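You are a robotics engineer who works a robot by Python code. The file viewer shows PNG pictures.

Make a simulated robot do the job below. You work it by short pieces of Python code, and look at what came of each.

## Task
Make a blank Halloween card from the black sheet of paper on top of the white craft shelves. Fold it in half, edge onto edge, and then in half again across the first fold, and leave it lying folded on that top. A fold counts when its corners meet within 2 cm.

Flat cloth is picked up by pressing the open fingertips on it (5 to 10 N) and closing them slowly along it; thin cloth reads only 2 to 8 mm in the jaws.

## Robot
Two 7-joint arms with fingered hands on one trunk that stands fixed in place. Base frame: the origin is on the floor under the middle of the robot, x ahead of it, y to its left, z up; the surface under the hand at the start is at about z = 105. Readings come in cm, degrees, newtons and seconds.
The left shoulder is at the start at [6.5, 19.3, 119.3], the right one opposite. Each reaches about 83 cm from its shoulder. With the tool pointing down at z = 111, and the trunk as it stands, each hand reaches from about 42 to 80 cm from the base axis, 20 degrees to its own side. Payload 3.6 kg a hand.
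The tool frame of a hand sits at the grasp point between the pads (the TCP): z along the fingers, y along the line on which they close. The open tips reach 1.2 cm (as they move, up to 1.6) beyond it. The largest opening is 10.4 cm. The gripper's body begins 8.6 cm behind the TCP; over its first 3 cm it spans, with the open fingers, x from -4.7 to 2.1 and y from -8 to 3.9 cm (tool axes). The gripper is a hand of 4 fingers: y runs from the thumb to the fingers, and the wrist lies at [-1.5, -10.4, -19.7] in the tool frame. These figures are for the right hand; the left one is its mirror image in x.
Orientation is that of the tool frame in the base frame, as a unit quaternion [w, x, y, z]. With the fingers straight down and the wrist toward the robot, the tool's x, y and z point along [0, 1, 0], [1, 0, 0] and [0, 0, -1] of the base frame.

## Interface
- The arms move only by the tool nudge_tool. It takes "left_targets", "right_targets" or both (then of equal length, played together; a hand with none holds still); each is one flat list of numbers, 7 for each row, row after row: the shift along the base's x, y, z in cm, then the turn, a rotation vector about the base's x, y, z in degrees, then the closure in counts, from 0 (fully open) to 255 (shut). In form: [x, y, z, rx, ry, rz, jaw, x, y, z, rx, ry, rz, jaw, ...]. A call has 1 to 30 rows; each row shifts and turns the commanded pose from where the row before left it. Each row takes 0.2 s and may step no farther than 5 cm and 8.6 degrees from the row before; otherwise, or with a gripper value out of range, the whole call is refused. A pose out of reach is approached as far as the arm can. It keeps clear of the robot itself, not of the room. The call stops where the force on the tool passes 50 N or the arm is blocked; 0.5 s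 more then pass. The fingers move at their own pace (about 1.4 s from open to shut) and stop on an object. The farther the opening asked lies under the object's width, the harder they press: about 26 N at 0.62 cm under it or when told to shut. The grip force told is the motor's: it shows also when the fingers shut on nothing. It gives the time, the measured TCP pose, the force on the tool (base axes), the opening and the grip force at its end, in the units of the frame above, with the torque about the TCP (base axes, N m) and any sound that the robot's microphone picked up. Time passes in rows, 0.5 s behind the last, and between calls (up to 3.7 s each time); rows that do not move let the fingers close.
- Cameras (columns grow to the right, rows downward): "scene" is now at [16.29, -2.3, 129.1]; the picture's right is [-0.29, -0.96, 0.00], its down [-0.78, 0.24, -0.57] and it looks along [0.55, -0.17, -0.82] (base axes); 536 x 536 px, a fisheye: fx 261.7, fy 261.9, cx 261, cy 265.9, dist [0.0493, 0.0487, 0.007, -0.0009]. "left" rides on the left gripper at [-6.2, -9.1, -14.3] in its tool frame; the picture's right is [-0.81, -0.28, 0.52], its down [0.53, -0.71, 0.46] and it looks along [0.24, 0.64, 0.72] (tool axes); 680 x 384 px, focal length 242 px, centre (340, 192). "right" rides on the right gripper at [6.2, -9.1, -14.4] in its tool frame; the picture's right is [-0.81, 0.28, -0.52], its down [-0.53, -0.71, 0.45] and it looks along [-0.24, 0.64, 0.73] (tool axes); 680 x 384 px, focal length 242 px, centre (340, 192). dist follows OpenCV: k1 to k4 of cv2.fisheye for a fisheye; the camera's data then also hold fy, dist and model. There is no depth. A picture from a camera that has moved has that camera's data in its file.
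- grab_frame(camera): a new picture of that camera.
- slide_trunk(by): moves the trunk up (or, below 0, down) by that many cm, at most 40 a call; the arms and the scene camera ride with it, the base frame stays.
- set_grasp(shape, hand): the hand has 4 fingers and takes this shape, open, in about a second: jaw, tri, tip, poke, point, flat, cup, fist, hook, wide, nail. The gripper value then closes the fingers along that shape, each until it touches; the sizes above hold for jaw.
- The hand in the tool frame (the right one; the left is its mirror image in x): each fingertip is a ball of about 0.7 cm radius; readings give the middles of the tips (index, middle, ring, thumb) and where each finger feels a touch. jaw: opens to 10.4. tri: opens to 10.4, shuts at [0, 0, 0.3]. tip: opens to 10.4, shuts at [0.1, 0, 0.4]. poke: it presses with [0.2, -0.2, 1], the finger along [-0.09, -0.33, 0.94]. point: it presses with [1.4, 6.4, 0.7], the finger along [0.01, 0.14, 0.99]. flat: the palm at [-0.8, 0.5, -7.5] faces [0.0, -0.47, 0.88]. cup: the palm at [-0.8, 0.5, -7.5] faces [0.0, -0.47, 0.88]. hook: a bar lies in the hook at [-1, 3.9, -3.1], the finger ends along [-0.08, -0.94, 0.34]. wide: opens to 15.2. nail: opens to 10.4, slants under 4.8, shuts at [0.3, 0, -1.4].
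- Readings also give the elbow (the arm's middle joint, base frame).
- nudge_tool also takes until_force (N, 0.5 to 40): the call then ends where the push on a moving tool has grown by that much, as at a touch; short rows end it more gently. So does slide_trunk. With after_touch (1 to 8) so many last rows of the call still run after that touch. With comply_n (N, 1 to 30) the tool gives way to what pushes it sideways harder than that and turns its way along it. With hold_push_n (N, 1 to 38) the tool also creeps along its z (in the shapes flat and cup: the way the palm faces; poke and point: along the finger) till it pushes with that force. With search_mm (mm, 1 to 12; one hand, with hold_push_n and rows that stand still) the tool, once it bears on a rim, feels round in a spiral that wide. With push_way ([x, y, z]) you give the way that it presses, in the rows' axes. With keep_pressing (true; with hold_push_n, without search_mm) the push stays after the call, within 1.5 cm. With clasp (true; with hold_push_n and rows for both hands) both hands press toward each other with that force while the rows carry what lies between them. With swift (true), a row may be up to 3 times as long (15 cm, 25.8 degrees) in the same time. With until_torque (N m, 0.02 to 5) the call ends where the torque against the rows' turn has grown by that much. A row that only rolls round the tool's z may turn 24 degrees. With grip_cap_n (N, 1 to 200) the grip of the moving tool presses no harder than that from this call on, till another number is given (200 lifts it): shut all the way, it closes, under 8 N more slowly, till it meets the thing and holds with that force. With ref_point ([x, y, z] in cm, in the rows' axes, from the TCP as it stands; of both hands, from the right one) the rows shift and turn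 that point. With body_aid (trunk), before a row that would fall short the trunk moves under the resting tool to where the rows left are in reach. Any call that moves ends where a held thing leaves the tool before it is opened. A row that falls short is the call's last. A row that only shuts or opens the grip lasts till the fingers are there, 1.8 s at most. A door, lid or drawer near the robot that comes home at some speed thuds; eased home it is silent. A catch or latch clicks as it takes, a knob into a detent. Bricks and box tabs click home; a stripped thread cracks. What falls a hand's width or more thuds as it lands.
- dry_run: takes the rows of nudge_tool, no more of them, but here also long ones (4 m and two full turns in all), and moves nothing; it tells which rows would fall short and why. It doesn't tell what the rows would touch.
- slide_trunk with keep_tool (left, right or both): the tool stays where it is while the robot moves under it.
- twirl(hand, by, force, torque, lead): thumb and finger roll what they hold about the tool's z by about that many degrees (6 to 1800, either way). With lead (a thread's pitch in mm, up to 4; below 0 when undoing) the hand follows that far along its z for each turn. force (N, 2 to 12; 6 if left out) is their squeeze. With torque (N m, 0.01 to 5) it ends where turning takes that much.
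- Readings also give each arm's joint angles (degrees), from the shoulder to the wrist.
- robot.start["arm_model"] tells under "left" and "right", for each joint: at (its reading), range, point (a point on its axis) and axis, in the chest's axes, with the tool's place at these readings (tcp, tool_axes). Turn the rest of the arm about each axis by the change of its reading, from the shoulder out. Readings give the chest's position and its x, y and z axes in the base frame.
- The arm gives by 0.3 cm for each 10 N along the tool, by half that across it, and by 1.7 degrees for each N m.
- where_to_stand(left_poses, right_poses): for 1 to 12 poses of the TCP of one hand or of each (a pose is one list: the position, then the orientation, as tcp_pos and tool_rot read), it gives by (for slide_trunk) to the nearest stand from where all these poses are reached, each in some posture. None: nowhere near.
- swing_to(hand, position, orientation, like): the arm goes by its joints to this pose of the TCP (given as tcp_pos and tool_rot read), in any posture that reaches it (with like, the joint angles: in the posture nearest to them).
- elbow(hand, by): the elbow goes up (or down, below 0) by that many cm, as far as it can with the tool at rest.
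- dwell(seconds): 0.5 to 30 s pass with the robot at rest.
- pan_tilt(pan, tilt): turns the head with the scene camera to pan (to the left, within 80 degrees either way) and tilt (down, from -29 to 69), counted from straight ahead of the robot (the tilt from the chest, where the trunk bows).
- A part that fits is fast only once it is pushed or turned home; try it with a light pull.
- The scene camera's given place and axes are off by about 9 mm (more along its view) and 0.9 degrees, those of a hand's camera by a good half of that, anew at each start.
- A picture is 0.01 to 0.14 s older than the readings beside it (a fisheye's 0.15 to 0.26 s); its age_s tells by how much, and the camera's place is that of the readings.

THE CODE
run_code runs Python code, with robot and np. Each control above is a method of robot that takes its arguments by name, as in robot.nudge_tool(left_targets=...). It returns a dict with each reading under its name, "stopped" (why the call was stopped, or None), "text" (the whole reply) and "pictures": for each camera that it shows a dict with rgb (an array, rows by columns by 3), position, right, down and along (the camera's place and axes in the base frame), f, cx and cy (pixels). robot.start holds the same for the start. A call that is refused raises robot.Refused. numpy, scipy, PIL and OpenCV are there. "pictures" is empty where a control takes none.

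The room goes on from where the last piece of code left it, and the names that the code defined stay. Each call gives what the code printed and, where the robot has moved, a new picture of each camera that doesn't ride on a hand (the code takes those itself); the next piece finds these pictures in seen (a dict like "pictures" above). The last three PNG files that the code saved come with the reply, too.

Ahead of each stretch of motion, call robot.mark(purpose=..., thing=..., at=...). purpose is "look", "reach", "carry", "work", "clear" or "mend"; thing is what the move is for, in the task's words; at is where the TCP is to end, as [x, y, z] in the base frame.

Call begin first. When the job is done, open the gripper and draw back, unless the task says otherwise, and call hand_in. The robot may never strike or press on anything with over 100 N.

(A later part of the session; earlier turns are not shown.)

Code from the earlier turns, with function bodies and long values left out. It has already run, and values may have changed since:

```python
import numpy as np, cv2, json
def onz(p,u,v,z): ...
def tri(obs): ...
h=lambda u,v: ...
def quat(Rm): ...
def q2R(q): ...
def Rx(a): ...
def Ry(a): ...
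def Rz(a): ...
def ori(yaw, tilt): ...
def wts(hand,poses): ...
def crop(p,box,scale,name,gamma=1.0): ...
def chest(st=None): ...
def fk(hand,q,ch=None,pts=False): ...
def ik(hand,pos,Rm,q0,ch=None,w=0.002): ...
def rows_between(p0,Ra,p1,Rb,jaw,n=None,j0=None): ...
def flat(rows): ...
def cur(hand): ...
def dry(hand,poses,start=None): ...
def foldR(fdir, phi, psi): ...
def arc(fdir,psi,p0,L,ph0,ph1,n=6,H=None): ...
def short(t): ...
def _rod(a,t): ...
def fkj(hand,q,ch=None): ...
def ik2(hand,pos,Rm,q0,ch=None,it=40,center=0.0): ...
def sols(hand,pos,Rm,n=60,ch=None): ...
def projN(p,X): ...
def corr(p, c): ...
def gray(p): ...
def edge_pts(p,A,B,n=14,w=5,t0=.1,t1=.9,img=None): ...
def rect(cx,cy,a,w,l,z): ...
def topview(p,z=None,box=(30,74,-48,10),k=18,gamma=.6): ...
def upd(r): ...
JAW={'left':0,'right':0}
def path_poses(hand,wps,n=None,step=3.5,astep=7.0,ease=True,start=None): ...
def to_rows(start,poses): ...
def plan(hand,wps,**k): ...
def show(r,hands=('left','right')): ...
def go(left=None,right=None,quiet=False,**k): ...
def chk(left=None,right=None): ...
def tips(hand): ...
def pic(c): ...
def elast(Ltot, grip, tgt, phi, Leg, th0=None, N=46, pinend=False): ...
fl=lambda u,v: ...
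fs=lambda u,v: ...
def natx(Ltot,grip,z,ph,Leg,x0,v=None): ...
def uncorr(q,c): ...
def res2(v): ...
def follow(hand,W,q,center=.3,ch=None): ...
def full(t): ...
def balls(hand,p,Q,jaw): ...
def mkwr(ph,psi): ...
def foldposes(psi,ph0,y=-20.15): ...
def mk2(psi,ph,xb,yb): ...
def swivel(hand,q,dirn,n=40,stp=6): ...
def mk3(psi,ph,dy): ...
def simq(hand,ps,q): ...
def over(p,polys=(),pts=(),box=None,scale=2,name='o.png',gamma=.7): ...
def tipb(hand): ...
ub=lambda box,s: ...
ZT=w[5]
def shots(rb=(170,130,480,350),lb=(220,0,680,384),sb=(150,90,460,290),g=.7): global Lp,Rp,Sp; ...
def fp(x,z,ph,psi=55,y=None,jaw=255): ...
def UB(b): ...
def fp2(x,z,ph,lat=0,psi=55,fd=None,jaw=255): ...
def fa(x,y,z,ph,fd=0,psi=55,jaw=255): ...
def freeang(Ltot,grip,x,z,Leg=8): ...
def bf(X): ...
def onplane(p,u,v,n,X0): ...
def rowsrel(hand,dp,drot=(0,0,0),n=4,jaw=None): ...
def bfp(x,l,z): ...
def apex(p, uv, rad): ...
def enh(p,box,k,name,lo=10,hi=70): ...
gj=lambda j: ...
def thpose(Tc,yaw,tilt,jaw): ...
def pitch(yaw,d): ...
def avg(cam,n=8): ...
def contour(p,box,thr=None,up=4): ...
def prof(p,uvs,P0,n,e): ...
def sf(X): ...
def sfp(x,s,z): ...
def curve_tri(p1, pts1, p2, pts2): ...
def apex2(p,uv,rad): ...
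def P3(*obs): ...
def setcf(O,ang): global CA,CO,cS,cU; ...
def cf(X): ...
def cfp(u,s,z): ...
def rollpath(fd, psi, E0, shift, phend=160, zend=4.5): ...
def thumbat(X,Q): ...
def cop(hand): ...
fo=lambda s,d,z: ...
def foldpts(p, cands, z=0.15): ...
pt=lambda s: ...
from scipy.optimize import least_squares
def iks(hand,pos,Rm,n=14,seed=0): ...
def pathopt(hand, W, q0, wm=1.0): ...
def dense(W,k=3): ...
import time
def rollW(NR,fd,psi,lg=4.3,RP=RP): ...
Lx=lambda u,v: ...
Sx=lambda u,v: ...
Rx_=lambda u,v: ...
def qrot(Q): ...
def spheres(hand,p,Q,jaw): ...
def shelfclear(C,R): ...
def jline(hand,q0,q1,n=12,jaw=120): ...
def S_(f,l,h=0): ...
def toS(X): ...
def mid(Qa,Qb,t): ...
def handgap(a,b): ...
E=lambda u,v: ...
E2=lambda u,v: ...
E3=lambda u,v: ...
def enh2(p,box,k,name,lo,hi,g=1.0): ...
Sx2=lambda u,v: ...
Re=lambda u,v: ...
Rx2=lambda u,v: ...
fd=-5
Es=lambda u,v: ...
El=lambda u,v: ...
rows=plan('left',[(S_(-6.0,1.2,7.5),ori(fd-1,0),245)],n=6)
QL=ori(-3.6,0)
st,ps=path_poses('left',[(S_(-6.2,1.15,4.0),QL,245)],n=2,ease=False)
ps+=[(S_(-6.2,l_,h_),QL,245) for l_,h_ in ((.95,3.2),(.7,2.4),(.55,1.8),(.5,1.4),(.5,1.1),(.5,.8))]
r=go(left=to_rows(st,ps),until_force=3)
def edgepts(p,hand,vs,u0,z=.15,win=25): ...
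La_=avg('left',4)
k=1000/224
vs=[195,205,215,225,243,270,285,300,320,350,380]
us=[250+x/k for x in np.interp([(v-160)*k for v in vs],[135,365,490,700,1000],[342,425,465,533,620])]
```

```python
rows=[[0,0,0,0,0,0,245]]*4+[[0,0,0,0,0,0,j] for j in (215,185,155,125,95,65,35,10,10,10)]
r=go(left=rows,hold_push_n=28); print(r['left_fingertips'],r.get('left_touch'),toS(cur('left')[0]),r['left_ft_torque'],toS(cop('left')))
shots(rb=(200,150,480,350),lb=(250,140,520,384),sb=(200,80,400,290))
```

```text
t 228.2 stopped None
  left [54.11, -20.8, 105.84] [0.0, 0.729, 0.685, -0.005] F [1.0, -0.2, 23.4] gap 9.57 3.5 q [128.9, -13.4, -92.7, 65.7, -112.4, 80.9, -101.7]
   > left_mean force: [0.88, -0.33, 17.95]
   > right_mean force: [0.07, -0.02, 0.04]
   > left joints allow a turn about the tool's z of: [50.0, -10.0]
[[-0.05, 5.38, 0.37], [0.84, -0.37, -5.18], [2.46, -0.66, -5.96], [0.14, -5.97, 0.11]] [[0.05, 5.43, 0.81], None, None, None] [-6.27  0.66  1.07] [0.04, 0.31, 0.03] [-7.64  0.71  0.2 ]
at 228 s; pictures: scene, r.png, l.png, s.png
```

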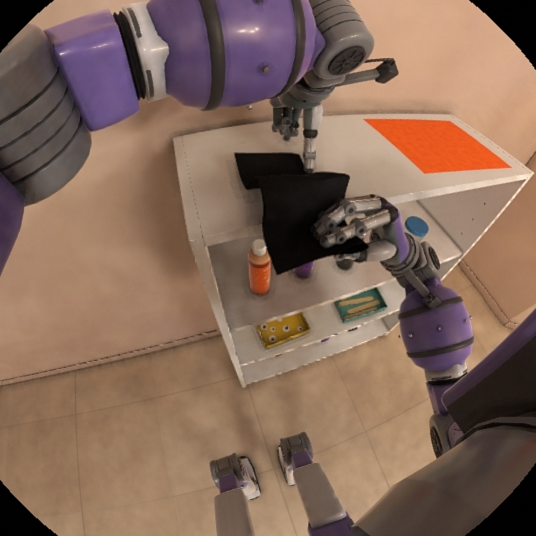

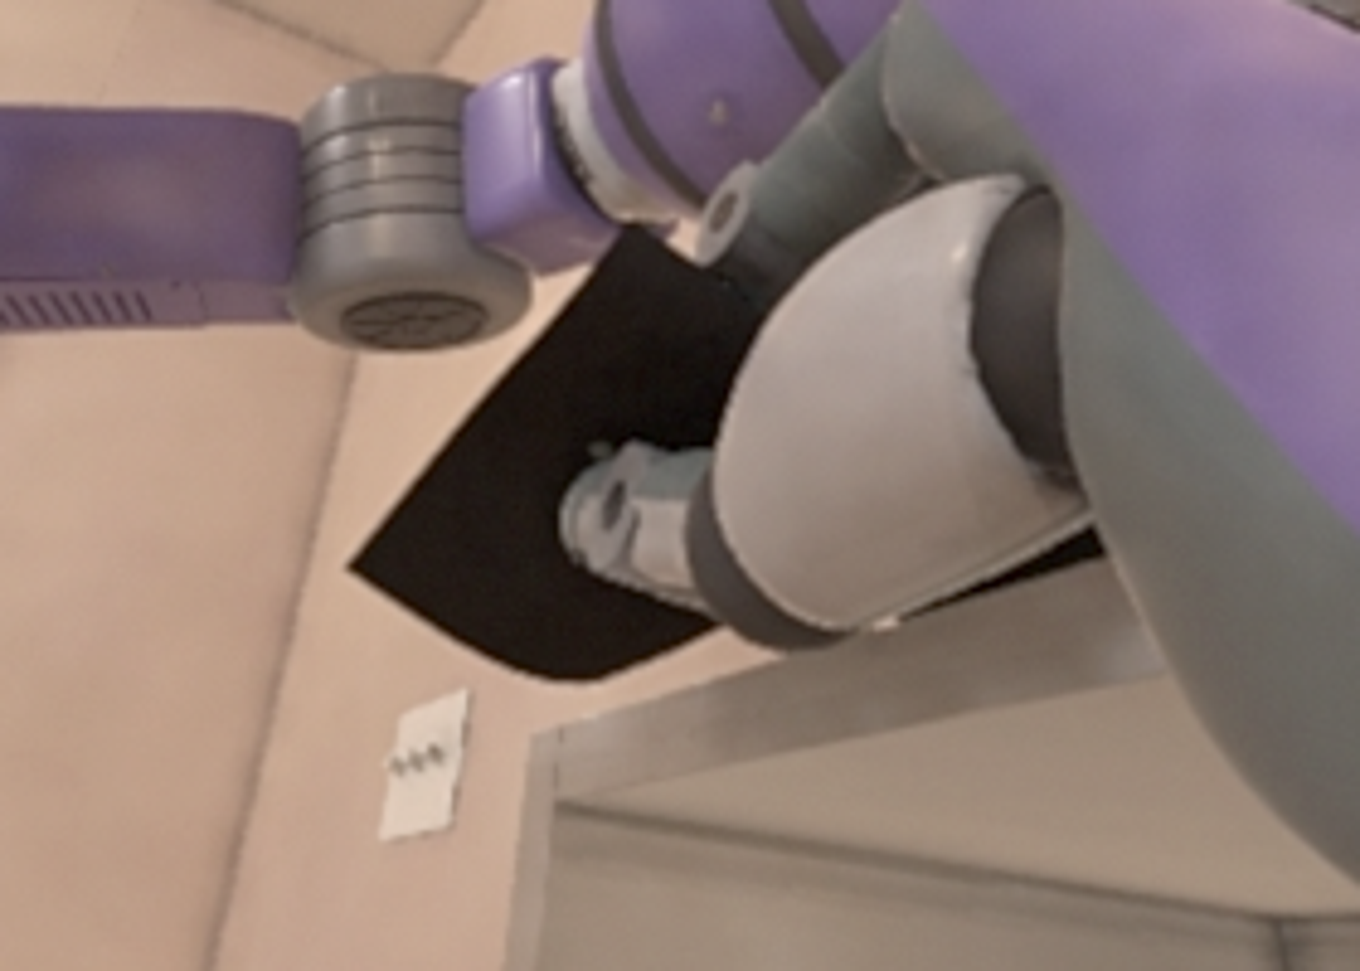

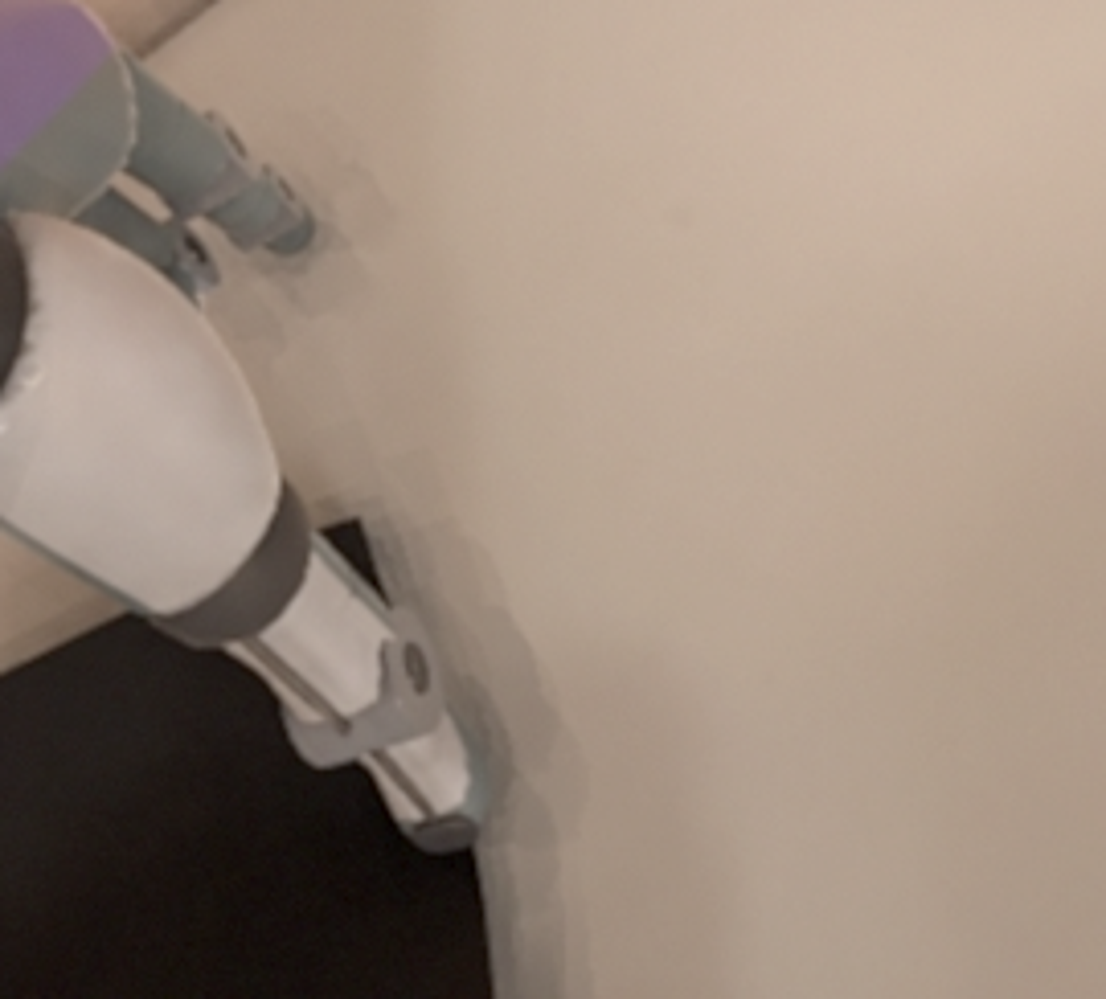

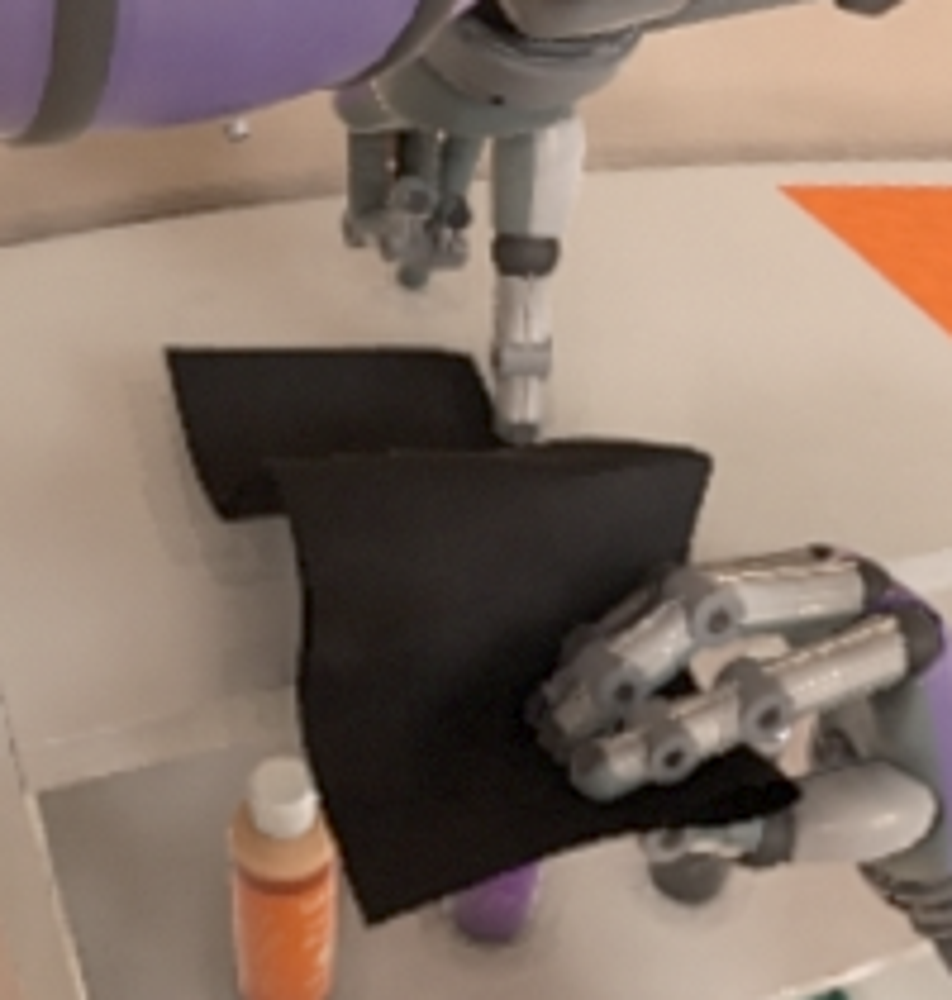

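```python
p,Q=cur('left')
rows=[[0,0,1.5,0,0,0,10],[0.3,0,2.5,0,0,0,10],[0.7,-.3,3,0,0,0,40],[0.5,-.3,2.5,0,0,0,100],[0,0,1,0,0,0,160]]
robot.mark(purpose='mend',thing='black sheet of paper',at=list((p+[1.5,-.6,9]).round(1)))
r=go(left=rows); print(toS(cur('left')[0]))
shots(rb=(200,150,480,350),lb=(200,100,560,384),sb=(200,80,400,290))
```

```text
t 229.8 stopped None
  left [55.56, -21.33, 115.05] [-0.002, 0.729, 0.684, -0.001] F [0.9, 0.8, 0.5] gap 4.56 10.1 q [137.4, -18.8, -86.7, 50.0, -106.2, 84.7, -114.3]
   > left joints allow a turn about the tool's z of: [50.0, 0.0]
[-4.78  0.25 10.28]
at 230 s; pictures: scene, r.png, l.png, s.png
```

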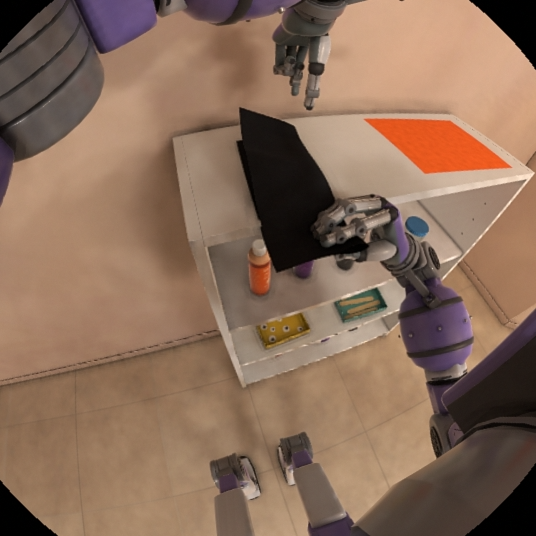

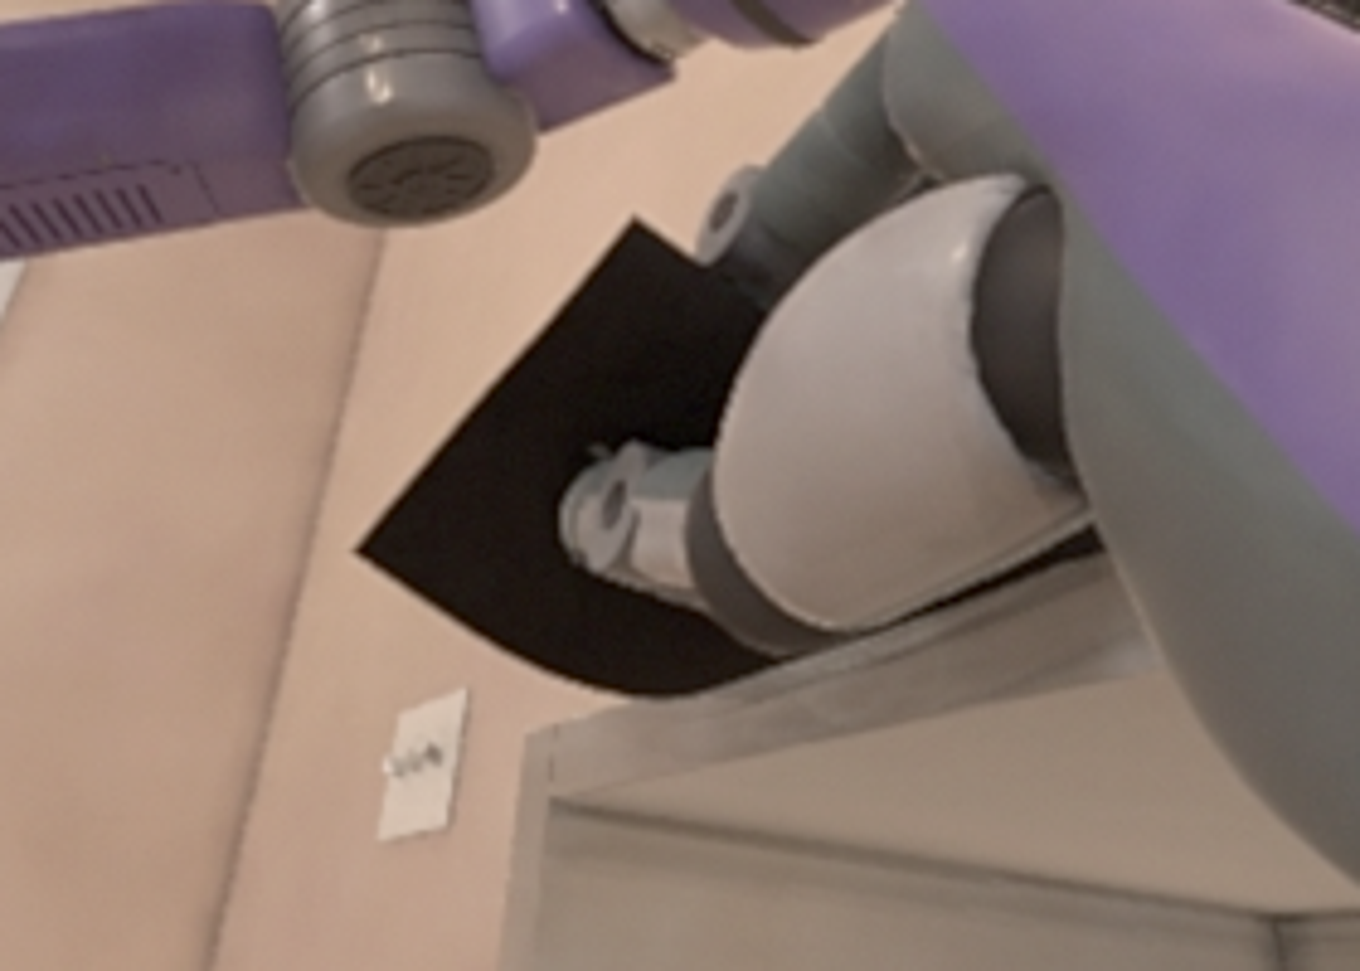

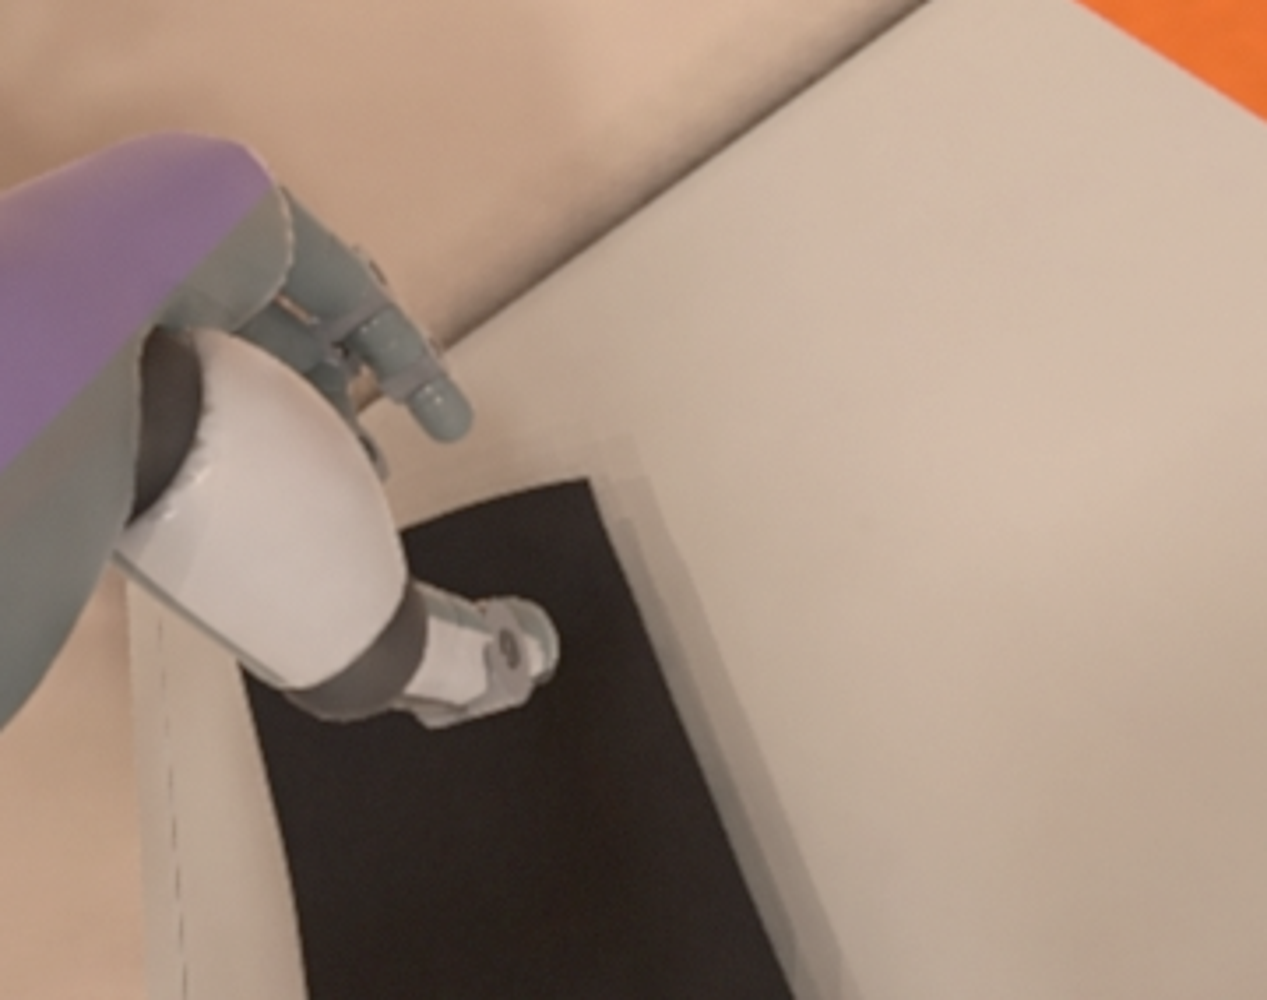

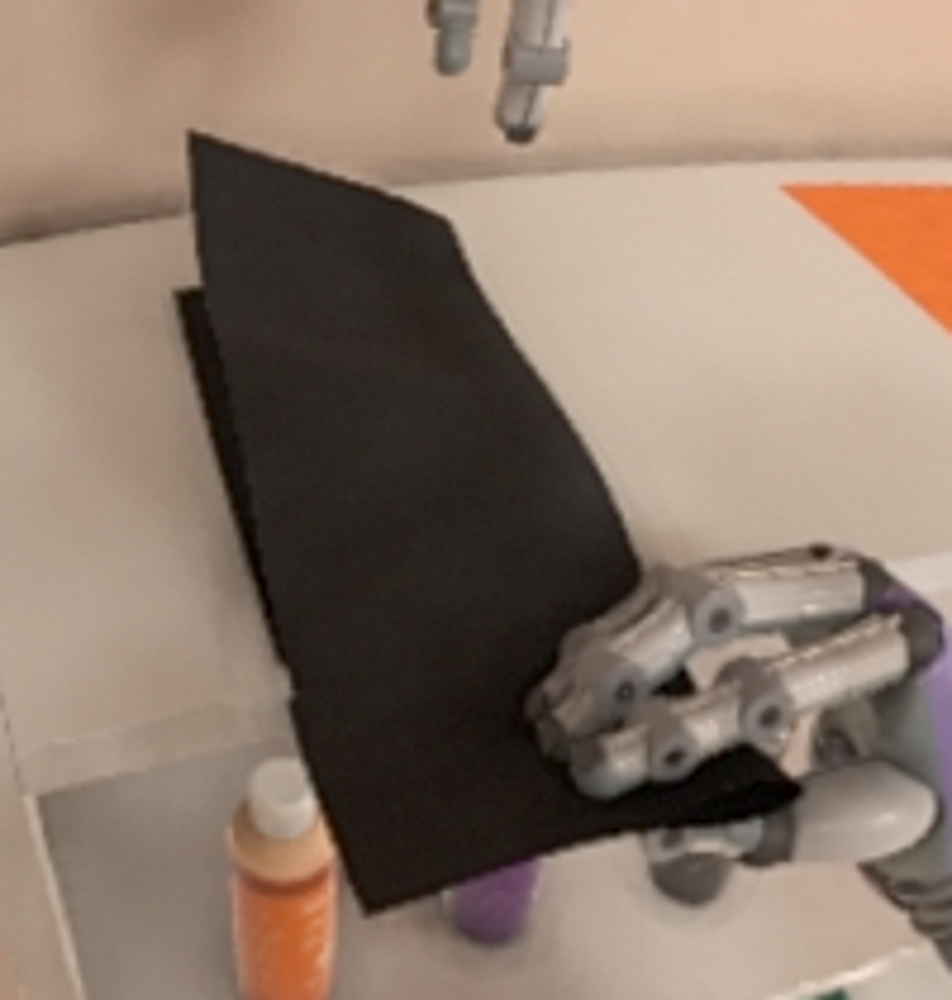

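```python
S4_=avg('scene',12); L4_=avg('left',8)
enh2(S4_,(225,100,345,230),8,'se.png',5,70,.8)
enh2(L4_,(260,220,440,384),6,'le.png',5,70,.8)
```

```text
at 230 s; pictures: se.png, le.png
```

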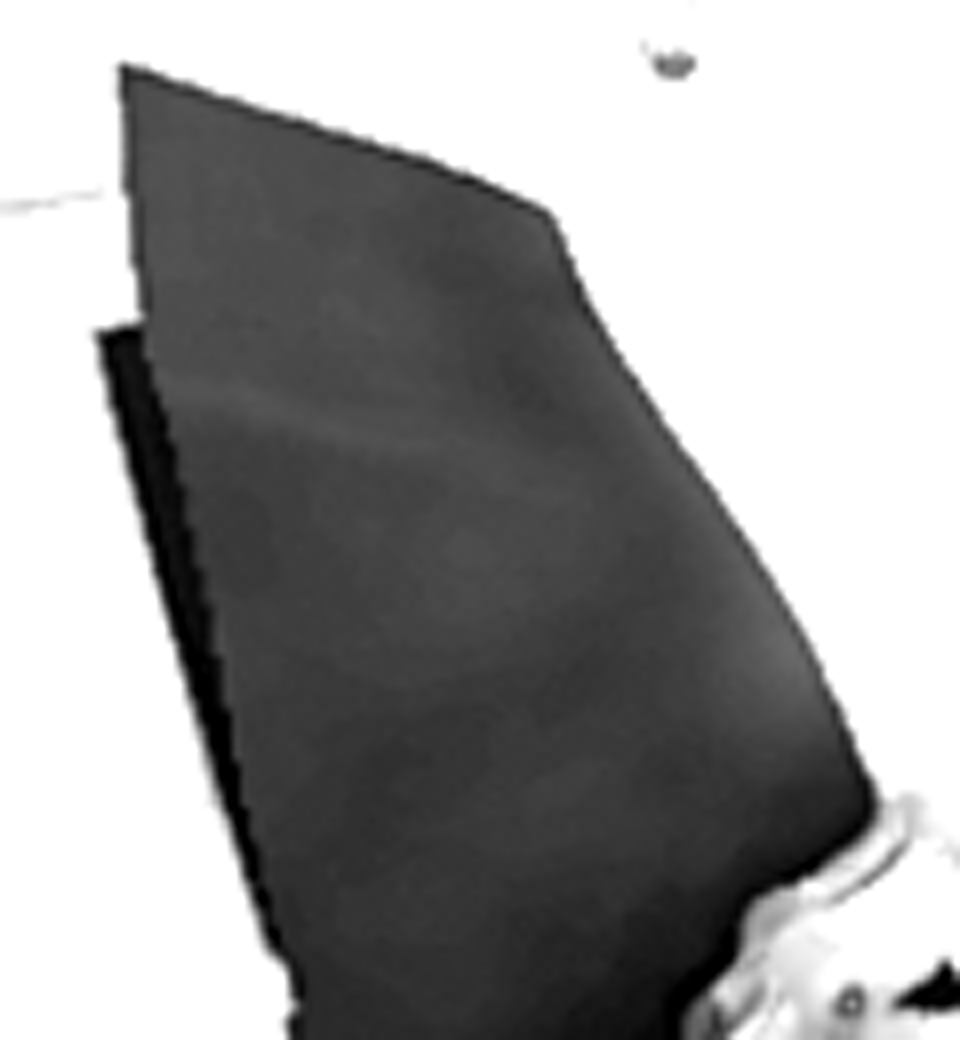

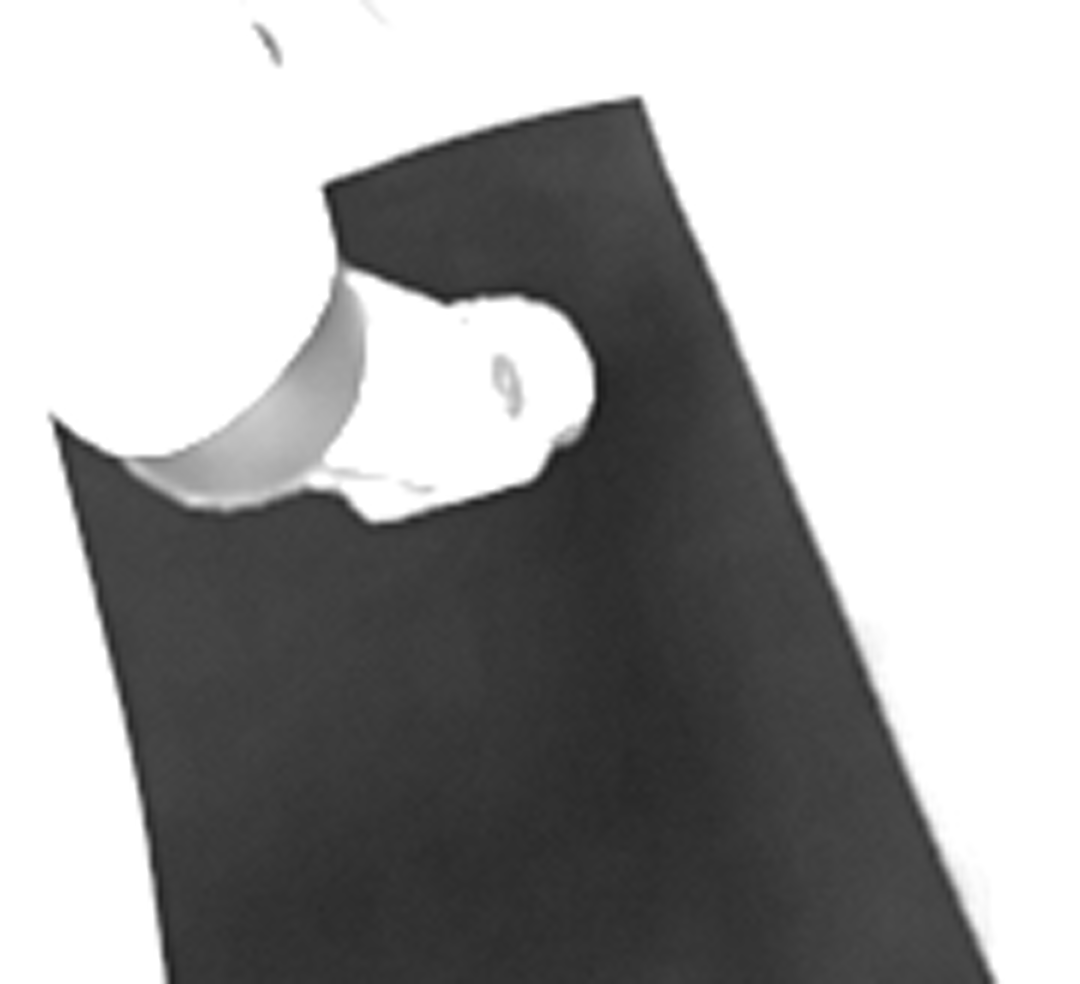

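```python
Es=lambda u,v:(225+(u+.5)/8-.5,100+(v+.5)/8-.5); El=lambda u,v:(260+(u+.5)/6-.5,220+(v+.5)/6-.5)
for X,e in curve_tri(L4_,[El(*x) for x in [(322,184),(400,153),(480,129),(560,110),(641,95)]],S4_,[Es(*x) for x in [(116,61),(270,110),(420,155),(500,185),(556,212),(570,250)]]): print('end',toS(X),e)
for X,e in curve_tri(L4_,[El(*x) for x in [(641,95),(672,185),(725,305),(790,485),(860,645),(930,830),(998,982)]],S4_,[Es(*x) for x in [(540,200),(556,212),(590,305),(660,415),(740,530),(810,645),(878,800)]]): print('crease',toS(X),e)
for X,e in curve_tri(L4_,[El(*x) for x in [(50,415),(95,600),(138,800),(165,982)]],S4_,[Es(*x) for x in [(116,61),(140,315),(180,460),(215,620),(240,770),(270,930)]]): print('edge',toS(X),e)
print(toS(onz(S4_,*Es(94,332),ZT+.05)),toS(onz(S4_,*Es(116,61),ZT+7)))
```

```text
end [-1.42  5.05  5.44] 0.03
end [-1.37  3.64  4.89] 0.03
end [-1.35  2.34  4.31] 0.02
end [-1.49  0.99  3.73] 0.01
end [-1.61 -0.27  3.05] 0.01
crease [-1.61 -0.28  3.04] 0.0
crease [-3.25 -0.13  2.75] 0.0
crease [-5.31 -0.09  2.21] 0.01
crease [-8.2   0.01  2.24] 0.03
crease [-10.48  -0.06   2.05] 0.01
crease [-12.75  -0.05   2.08] 0.01
crease [-14.43  -0.12   1.95] 0.01
edge [-3.82  9.92  7.2 ] 0.0
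edge [-6.5  10.25  6.08] 0.03
edge [-9.19 10.53  5.21] 0.01
edge [-11.45  10.57   4.97] 0.01
[ 0.55 10.26  0.05] [-0.22  9.46  7.  ]
at 230 s; pictures: none, as the robot has not moved
```

```python
import scipy.sparse as sp_, scipy.sparse.linalg as spl
class Sheet:
    def __init__(s,nx=16,ny=12,Leg=7.2):
        s.nx,s.ny=nx,ny; s.hx,s.hy=30.48/nx,22.86/ny; s.B=Leg**3
        I,J=np.meshgrid(range(nx+1),range(ny+1),indexing='ij'); s.I,s.J=I.ravel(),J.ravel(); s.id=lambda i,j:i*(ny+1)+j
        s.UV=np.c_[s.I*s.hx,s.J*s.hy]; T=[]
        for i in range(nx):
            for j in range(ny):
                a,b,c,d=s.id(i,j),s.id(i+1,j),s.id(i+1,j+1),s.id(i,j+1)
                T+= [(a,b,c),(a,c,d)] if (i+j)%2==0 else [(a,b,d),(b,c,d)]
        s.T=np.array(T); E={}
        for t in T:
            for k in range(3): E[(t[k],t[(k+1)%3])]=t[(k+2)%3]
        s.E=np.array(sorted({tuple(sorted(e)) for e in E})); s.L0=np.linalg.norm(s.UV[s.E[:,0]]-s.UV[s.E[:,1]],axis=1)
        s.H=np.array([(a,b,E[(a,b)],E[(b,a)]) for a,b in E if a<b and (b,a) in E])
        s.kb=s.B*np.sum((s.UV[s.H[:,0]]-s.UV[s.H[:,1]])**2,1)/(s.hx*s.hy); s.th0=np.zeros(len(s.H))
        s.m=np.zeros(len(s.UV)); np.add.at(s.m,s.T.ravel(),s.hx*s.hy/6); s.pairs=np.zeros((0,2),int); s.pins={}; s.thref=None
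    def lineJ(s,j): return (s.J[s.H[:,0]]==j)&(s.J[s.H[:,1]]==j)
    def lineI(s,i): return (s.I[s.H[:,0]]==i)&(s.I[s.H[:,1]]==i)
    def dih(s,X):
        a,b,c,d=[X[s.H[:,k]] for k in range(4)]; e=b-a; le=np.linalg.norm(e,axis=1)[:,None]
        n1=np.cross(e,c-a); n2=np.cross(d-a,e); q1=(n1**2).sum(1)[:,None]; q2=(n2**2).sum(1)[:,None]
        th=np.arctan2((np.cross(n2,n1)*e/le).sum(1),(n1*n2).sum(1))
        if s.thref is not None: th=s.thref+(th-s.thref+np.pi)%(2*np.pi)-np.pi
        gc=le*n1/q1; gd=le*n2/q2; t1=((c-a)*e).sum(1)[:,None]/le**2; t2=((d-a)*e).sum(1)[:,None]/le**2
        return th,np.stack([-(1-t1)*gc-(1-t2)*gd,-t1*gc-t2*gd,gc,gd],1)
    def resid(s,X,jac=True):
        n=len(X); R=[];rows=[];cols=[];vals=[]; o=0
        def add(r,idx,g):
            nonlocal o
            R.append(r)
            if jac:
                rows.append(np.repeat(np.arange(len(r))+o,idx.shape[1]*3)); cols.append((idx[:,:,None]*3+np.arange(3)).ravel()); vals.append(g.ravel())
            o+=len(r)
        ks=np.sqrt(s.B*s.KS); d=X[s.E[:,1]]-X[s.E[:,0]]; L=np.linalg.norm(d,axis=1); u=d/L[:,None]
        add(ks*(L-s.L0),s.E,ks*np.stack([-u,u],1))
        th,g=s.dih(X); k=np.sqrt(s.kb); add(k*(th-s.th0),s.H,g*k[:,None,None])
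        kc=np.sqrt(s.B*10); i=np.where((X[:,2]<0)&(X[:,0]>s.xedge))[0]; add(kc*X[i,2],i[:,None],np.tile([0,0,kc],(len(i),1,1)))
        if len(s.pairs):
            # upper vertex must stay over the nearest lower triangle (vertical order)
            up,tr,w=s.cont; gap=X[up,2]-(X[tr,2]*w).sum(1)-.03; i=gap<0
            G=np.zeros((i.sum(),4,3)); G[:,0,2]=kc; G[:,1:,2]=-kc*w[i]; add(kc*gap[i],np.c_[up[i],tr[i]],G)
        for v,P in s.pins.items():
            for c in range(3):
                if P[c] is not None:
                    G=np.zeros((1,1,3)); G[0,0,c]=kc; add(np.array([kc*(X[v,c]-P[c])]),np.array([[v]]),G)
        r=np.concatenate(R); E=.5*r@r+s.m@X[:,2]
        if not jac: return E
        return E,r,sp_.csr_matrix((np.concatenate(vals),(np.concatenate(rows),np.concatenate(cols))),shape=(o,3*n))
    def contacts(s,X):
        up=[];tr=[];W=[]
        for U,Tl in s.layers:
            A=X[Tl[:,0],:2]; M=np.stack([X[Tl[:,1],:2]-A,X[Tl[:,2],:2]-A],2); det=np.linalg.det(M); ok=np.abs(det)>.8
            Mi=np.linalg.inv(M[ok]); b=np.einsum('tij,vtj->vti',Mi,X[U,None,:2]-A[ok][None]); w=np.concatenate([1-b.sum(2,keepdims=True),b],2)
            j=w.min(2).argmax(1); wv=w[np.arange(len(U)),j]; k=wv.min(1)>-.6
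            up.append(U[k]); tr.append(Tl[ok][j[k]]); W.append(wv[k])
        s.cont=(np.concatenate(up),np.concatenate(tr),np.concatenate(W))
    def solve(s,X,it=150,KS=60,xedge=-1e9,lam=5.):
        s.KS=KS; s.xedge=xedge; gz=np.zeros_like(X); gz[:,2]=s.m; X=X.copy()
        for k in range(it):
            if len(s.pairs): s.contacts(X)
            E,r,Jm=s.resid(X); g=Jm.T@r+gz.ravel(); Hh=(Jm.T@Jm).tocsc()
            for t in range(12):
                dx=-spl.spsolve(Hh+lam*sp_.identity(Hh.shape[0],format='csc'),g).reshape(-1,3)
                if s.resid(X+dx,False)<E: X+=dx; lam=max(lam/2,.2); break
                lam*=3
            else: break
            s.thref=s.dih(X)[0]
            if np.abs(dx).max()<5e-4 and lam<2: break
        return X
Sh=Sheet(); ny=12
def init1(S,a=40):
    v=S.UV[:,1]-11.43; return np.c_[S.UV[:,0],np.where(v<0,-v,v*np.cos(np.radians(a))),np.where(v<0,0,v*np.sin(np.radians(a)))]
X0=init1(Sh); th,g=Sh.dih(X0); sg=np.sign(th[Sh.lineJ(6)]); print(np.degrees(th[Sh.lineJ(6)]).round(0)[:4])
Xp=X0.copy(); Xp[Sh.H[5,2],2]+=1e-5; print((Sh.dih(Xp)[0][5]-th[5])/1e-5,g[5,2,2])
t0=time.time()
for op in (40,60,80):
    Sh.th0[:]=0; Sh.th0[Sh.lineJ(6)]=sg*np.radians(180-op); Sh.thref=th
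    X=Sh.solve(X0); print(op,X[[Sh.id(0,j) for j in range(3,13)]][:,1:].round(1).tolist(),X[Sh.id(8,12)].round(1),time.time()-t0)
```

```text
[-140. -140. -140. -140.]
-0.5249343831972784 -0.5249343832021
40 [[5.0, -0.0], [3.1, -0.0], [1.2, 0.1], [-0.7, 0.4], [1.2, 0.8], [3.1, 0.9], [5.0, 0.7], [6.9, 0.5], [8.8, 0.3], [10.6, -0.0]] [15.2 10.7 -0. ] 0.1868596076965332
60 [[5.0, -0.0], [3.1, -0.0], [1.2, 0.2], [-0.6, 0.8], [1.2, 1.4], [3.1, 1.6], [5.0, 1.4], [6.9, 1.1], [8.7, 0.7], [10.6, 0.2]] [15.2 10.6  0.3] 0.35939788818359375
80 [[5.7, -0.0], [3.8, -0.0], [1.9, 0.0], [0.0, 0.3], [1.2, 1.8], [2.6, 3.2], [4.2, 4.2], [5.8, 5.1], [7.5, 5.9], [9.3, 6.7]] [15.2  9.2  6.8] 0.5059688091278076
at 230 s; pictures: none, as the robot has not moved
```

```python
def relax(S,X,rounds=((3,150),(15,150),(60,200)),**k):
    for KS,it in rounds: X=S.solve(X,it=it,KS=KS,**k)
    return X
for start in (8,40):
    for op in (50,60,70,75,80,90):
        Sh.th0[:]=0; Sh.th0[Sh.lineJ(6)]=sg*np.radians(180-op); Xs=init1(Sh,start); Sh.thref=None; Sh.thref=Sh.dih(Xs)[0]
        X=relax(Sh,Xs); E,r_,Jm=Sh.resid(X); gz=np.zeros_like(X); gz[:,2]=Sh.m
        P_=X[[Sh.id(0,j) for j in range(4,13)]][:,1:]
        print(start,op,'tip',P_[-1].round(1),'mid',X[Sh.id(8,12),2].round(1),'slopes',np.degrees(np.arctan2(np.diff(P_[:,1]),np.abs(np.diff(P_[:,0])))).round(0),'hc %.1f'%P_[2,1],'|g| %.2f'%np.abs(Jm.T@r_+gz.ravel()).max())
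```

```text
8 50 tip [11.3 -0. ] mid -0.0 slopes [  5.  14.  15.   4.  -6.  -9. -11. -11.] hc 0.6 |g| 0.00
8 60 tip [11.2  0.2] mid 0.3 slopes [  6.  17.  19.   7.  -6. -10. -13. -14.] hc 0.8 |g| 0.00
8 70 tip [11.2  2.6] mid 2.7 slopes [ 5. 16. 31. 19.  7.  3. -1. -1.] hc 0.7 |g| 0.00
8 75 tip [10.9  4.2] mid 4.3 slopes [ 4. 13. 40. 29. 17. 12.  9.  9.] hc 0.6 |g| 0.00
8 80 tip [10.   6.7] mid 6.8 slopes [ 1.  8. 53. 43. 33. 29. 26. 25.] hc 0.3 |g| 0.00
8 90 tip [ 3.  11.4] mid 11.4 slopes [-0. -0. 90. 90. 89. 89. 89. 89.] hc -0.0 |g| 0.00
40 50 tip [10.6 -0. ] mid -0.0 slopes [  5.  14.  15.   4.  -6.  -9. -11. -11.] hc 0.6 |g| 0.00
40 60 tip [10.6  0.2] mid 0.3 slopes [  6.  17.  19.   7.  -6. -10. -13. -14.] hc 0.8 |g| 0.00
40 70 tip [10.5  2.6] mid 2.7 slopes [ 5. 16. 31. 19.  7.  3. -1. -1.] hc 0.7 |g| 0.00
40 75 tip [10.2  4.2] mid 4.3 slopes [ 4. 13. 40. 29. 17. 12.  9.  9.] hc 0.6 |g| 0.00
40 80 tip [9.3 6.7] mid 6.8 slopes [ 1.  8. 53. 43. 33. 29. 26. 25.] hc 0.3 |g| 0.00
40 90 tip [ 2.3 11.4] mid 11.4 slopes [-0. -0. 90. 90. 89. 89. 89. 89.] hc -0.0 |g| 0.00
at 230 s; pictures: none, as the robot has not moved
```

```python
def double(S,op1,op2,X0=None,extra=None):
    ic,jc=S.nx//2,S.ny//2; u=S.UV[:,0]-15.24; v=S.UV[:,1]-11.43
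    lay=np.where(u>=0,np.where(v<=0,0,1),np.where(v>0,2,3)); a=np.minimum(np.abs(u),4)/4; b=np.minimum(np.abs(v),4)/4
    z=np.sign(-u)*a*.45+np.sign(v)*np.where(u>=0,1,-1)*b*a*.15+.6
    X=np.c_[np.abs(u),np.abs(v),z]
    # give the inner sheet a tiny lead so that the hinge signs are defined
    S.thref=None; Xs=X.copy(); Xs[(S.I==ic),0]-=np.where(v[S.I==ic]<0,.05,0); th=S.dih(Xs)[0]
    S.th0[:]=0; m1=S.lineJ(jc); m2=S.lineI(ic); S.thref=np.zeros(len(th))
    S.thref[m1]=sg[0]*np.pi*.97; S.th0[m1]=sg[0]*np.radians(180-np.broadcast_to(op1,m1.sum()))
    S.thref[m2]=np.sign(th[m2])*np.pi*.95; S.th0[m2]=np.sign(th[m2])*np.radians(180-op2)
    if extra: extra(S)
    Tl=[]; cu=u[S.T].mean(1); cv=v[S.T].mean(1); tl=np.where(cu>=0,np.where(cv<=0,0,1),np.where(cv>0,2,3))
    inner=(np.abs(v)>.1)
    V=lambda k:np.where((lay==k)&inner&((np.abs(u)>.1)|(k==1)))[0]
    S.layers=[(V(1),S.T[tl==0]),(np.where((u<-.1)&(v>-.1))[0],S.T[tl==1]),(np.where((u<.1)&(v<-.1)&(u<-.1))[0],S.T[tl==2])]; S.pairs=np.ones((1,2))
    X=relax(S,X if X0 is None else X0,rounds=((3,120),(15,120),(60,120))); S.pairs=np.zeros((0,2))
    C=[X[S.id(S.nx,0)],X[S.id(S.nx,S.ny)],X[S.id(0,S.ny)],X[S.id(0,0)]]; M=[X[S.id(S.nx,jc)],X[S.id(0,jc)]]
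    return X,np.array(C),np.array(M)
t0=time.time()
for op1,op2 in ((80,80),(75,75),(70,70),(60,60),(80,60)):
    X,C,M=double(Sh,op1,op2); print(op1,op2,'corners',C.round(1).tolist(),'mid',M.round(1).tolist(),'max h %.1f'%X[:,2].max(),round(time.time()-t0))
```

```text
80 80 corners [[15.4, 11.3, -0.0], [15.5, 11.3, 0.4], [15.4, 11.2, 0.7], [14.5, 11.7, 5.8]] mid [[15.3, 0.1, 1.1], [15.0, 0.5, 4.1]] max h 5.8 1
75 75 corners [[15.4, 11.3, -0.0], [15.4, 11.3, 0.2], [15.3, 11.2, 0.5], [14.6, 11.6, 5.0]] mid [[15.3, 0.1, 1.0], [15.1, 0.4, 3.6]] max h 5.0 1
70 70 corners [[15.3, 11.4, -0.0], [15.4, 11.3, 0.1], [15.3, 11.2, 0.3], [14.8, 11.6, 4.3]] mid [[15.3, 0.1, 0.9], [15.1, 0.4, 3.2]] max h 4.4 2
60 60 corners [[15.3, 11.4, -0.0], [15.3, 11.3, 0.0], [15.3, 11.3, 0.1], [15.0, 11.6, 3.0]] mid [[15.3, 0.0, 0.7], [15.2, 0.3, 2.5]] max h 3.3 3
80 60 corners [[15.4, 11.3, -0.0], [15.5, 11.3, 0.3], [15.4, 11.2, 0.6], [14.5, 11.7, 5.3]] mid [[15.3, 0.1, 1.1], [15.0, 0.5, 4.0]] max h 5.4 3
at 230 s; pictures: none, as the robot has not moved
```

```python
m1=Sh.lineJ(6); fc=(Sh.UV[Sh.H[m1,0],0]+Sh.UV[Sh.H[m1,1],0])/2-30.48
def single(op,xedge=-1e9,start=35,X0=None,pins={}):
    Sh.pairs=np.zeros((0,2)); Sh.th0[:]=0; Sh.th0[m1]=sg*np.radians(180-op); Xs=init1(Sh,start) if X0 is None else X0; Sh.thref=None; Sh.thref=Sh.dih(init1(Sh,start))[0]; Sh.pins=pins
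    X=relax(Sh,Xs,xedge=xedge); Sh.pins={}
    return X
def rep(X,t=''):
    print(t,'edge',X[[Sh.id(i,12) for i in range(0,17,2)],2].round(1),'crease',X[[Sh.id(i,6) for i in range(0,17,2)],2].round(1),'base',X[[Sh.id(i,0) for i in (0,8,16)],2].round(1))
for a,b in ((30,100),(45,95),(60,90),(30,90),(10,110)): rep(single(np.where(fc>-15,a,b)),'right %d left %d'%(a,b))
for lo,hi,a,b in ((-8,-4,20,85),(-8,-4,20,95),(-15,-4,30,110),(-15,-4,45,100),(-12,-4,20,110)): rep(single(np.where((fc>lo)&(fc<hi),a,b),xedge=7),'spot %d..%d %d else %d'%(lo,hi,a,b))
```

```text
right 30 left 100 edge [ 4.5  4.   3.4  2.7  2.   1.4  0.8  0.3 -0. ] crease [1.8 1.6 1.3 1.1 0.8 0.5 0.3 0.2 0.1] base [ 0. -0. -0.]
right 45 left 95 edge [4.5 4.2 3.7 3.2 2.7 2.2 1.7 1.3 0.9] crease [1.4 1.2 1.1 0.9 0.7 0.6 0.4 0.3 0.2] base [-0. -0. -0.]
right 60 left 90 edge [5.4 5.2 4.9 4.6 4.3 4.  3.7 3.4 3.1] crease [0.9 0.8 0.8 0.7 0.6 0.5 0.4 0.4 0.3] base [-0. -0. -0.]
right 30 left 90 edge [ 3.4  3.   2.5  2.   1.4  0.9  0.4  0.1 -0. ] crease [1.6 1.4 1.2 1.  0.7 0.5 0.3 0.2 0.2] base [-0. -0. -0.]
right 10 left 110 edge [5.7 5.  4.2 3.2 2.1 1.1 0.4 0.1 0. ] crease [2.5 2.  1.6 1.2 0.8 0.3 0.1 0.  0. ] base [ 0. -0. -0.]
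spot -8..-4 20 else 85 edge [5.5 5.5 5.5 5.5 5.4 5.2 5.1 4.9 4.8] crease [0.1 0.2 0.4 0.4 0.5 0.5 0.4 0.5 0.5] base [-1.2 -0.  -0. ]
spot -8..-4 20 else 95 edge [10.7 10.7 10.7 10.7 10.6 10.5 10.3 10.3 10.3] crease [-0.1 -0.1 -0.   0.   0.   0.  -0.   0.   0.1] base [-1. -0. -0.]
spot -15..-4 30 else 110 edge [9.  8.7 8.3 7.8 7.2 6.7 6.5 6.7 7.1] crease [0.7 0.6 0.6 0.5 0.3 0.2 0.3 0.4 0.6] base [-0.9 -0.  -0. ]
spot -15..-4 45 else 100 edge [7.8 7.7 7.4 7.2 6.8 6.5 6.4 6.5 6.7] crease [0.4 0.4 0.4 0.4 0.3 0.3 0.3 0.4 0.6] base [-1.1 -0.  -0. ]
spot -12..-4 20 else 110 edge [11.3 11.3 11.2 11.1 10.9 10.7 10.5 10.5 10.7] crease [ 0.1  0.1  0.1  0.1  0.  -0.   0.1  0.1  0.2] base [-0.9 -0.  -0. ]
at 230 s; pictures: none, as the robot has not moved
```

```python
obsE=np.array([[-.4,8.1,8.5],[-3.6,8.5,6.1],[-7.2,8.9,5.25],[-10.9,9.2,5.0],[-13.7,9.7,4.6],[-30.2,8.9,7.2]]); obsE[:,1]-=np.interp(obsE[:,0],[-30.3,0],[.88,-.4])
obsC=np.array([[0,1.5],[-3.4,1.4],[-6.1,.8],[-8.6,.8],[-10.7,.95],[-30.3,-.3]])
kn=np.array([-30.5,-22,-16,-11,-7,-3.5,0]); cache={}
def model187(pv,Leg=7.2):
    Sh.kb*=Leg**3/Sh.B; Sh.B=Leg**3
    X=single(np.interp(fc,kn,pv),xedge=6.5,X0=cache.get('X')); cache['X']=X
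    Ee=X[[Sh.id(i,12) for i in range(17)]]; Cc=X[[Sh.id(i,6) for i in range(17)]]; ff=np.arange(17)*1.905-30.48
    return np.r_[np.interp(obsE[:,0],ff,Ee[:,2])-obsE[:,2],np.interp(obsC[:,0],ff,Cc[:,2])-obsC[:,1]],X
t0=time.time()
for Leg in (6.5,7.5):
    cache.clear()
    s=least_squares(lambda pv:np.r_[model187(pv,Leg)[0],.003*np.diff(pv)],[90,90,70,40,40,90,110],bounds=(0,170),diff_step=.02,max_nfev=12)
    rs,X=model187(s.x,Leg); print(Leg,s.x.round(0),rs.round(1),round(time.time()-t0)); rep(X)
```

```text
6.5 [166. 102.  32.   0.  68. 170. 170.] [-0.9  0.7  0.6  0.   0.2 -0.4  0.2 -0.2  0.  -0.3 -0.6  0.8] 42
 edge [6.9 6.4 5.8 5.2 4.8 4.9 5.7 6.7 7.7] crease [0.5 0.4 0.4 0.2 0.1 0.3 0.6 1.1 1.7] base [-1.8 -0.  -0. ]
7.5 [111.  97.  26.   0.   4. 170. 170.] [-0.8  0.7  0.4 -0.1  0.1 -0.5  0.  -0.4 -0.2 -0.4 -0.7  0.8] 67
 edge [6.7 6.4 5.8 5.3 4.8 4.8 5.6 6.7 7.8] crease [0.5 0.4 0.4 0.2 0.1 0.2 0.4 0.9 1.5] base [-1.2 -0.  -0. ]
at 230 s; pictures: none, as the robot has not moved
```

```python
QL=ori(-46,-2)
w=[(S_(-3.2,6.0,10.0),ori(-32,-1),235),(S_(-2.9,7.5,7.8),QL,235)]
st,ps=path_poses('left',w,n=7,ease=False); ps=[(a,b,235) for a,b,c in ps]
ps+=[(S_(-2.5,8.0,5.6),QL,235),(S_(-2.15,8.35,3.6),QL,235),(S_(-2.0,8.4,2.3),QL,235)]
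rows=to_rows(st,ps); print(np.linalg.norm(np.array(rows)[:,3:6],axis=1).round(1)); t=full(chk(left=rows+[[0,0,-1.5,0,0,0,235]])); print(t)
if t.startswith('every'):
    robot.mark(purpose='reach',thing='far end of the black sheet',at=list(S_(-2,8.4,1.5).round(1)))
    r=go(left=rows,quiet=True)
    r=go(left=[[0,0,-.3,0,0,0,235]]*2+[[0,0,0,0,0,0,235]]*2,hold_push_n=5,keep_pressing=True); print(toS(cur('left')[0]),r['left_fingertips'],r.get('left_touch'))
    shots(rb=(200,150,480,350),lb=(200,100,680,384),sb=(200,80,400,290))
```

```text
[6.1 6.1 6.1 6.1 6.1 6.1 6.1 0.  0.  0. ]
every row is in reach
t 233.4 stopped None
  left [58.93, -13.62, 106.21] [-0.011, 0.927, 0.376, -0.006] F [1.9, 0.0, 6.4] gap 0.91 0.1 q [121.8, 4.4, -84.6, 67.1, -98.2, 63.5, -160.8]
   > left_mean force: [1.13, -0.06, 6.49]
   > right_mean force: [0.24, 0.0, 0.03]
   > left joints allow a turn about the tool's z of: [0.0, -80.0]
[-2.1   8.23  1.44] [[-0.11, 1.02, 0.37], [0.93, -0.38, -4.68], [2.52, -0.63, -5.48], [-0.03, -1.12, 0.27]] [[-0.4, 1.21, 1.14], None, None, None]
at 233 s; pictures: scene, r.png, l.png, s.png
```

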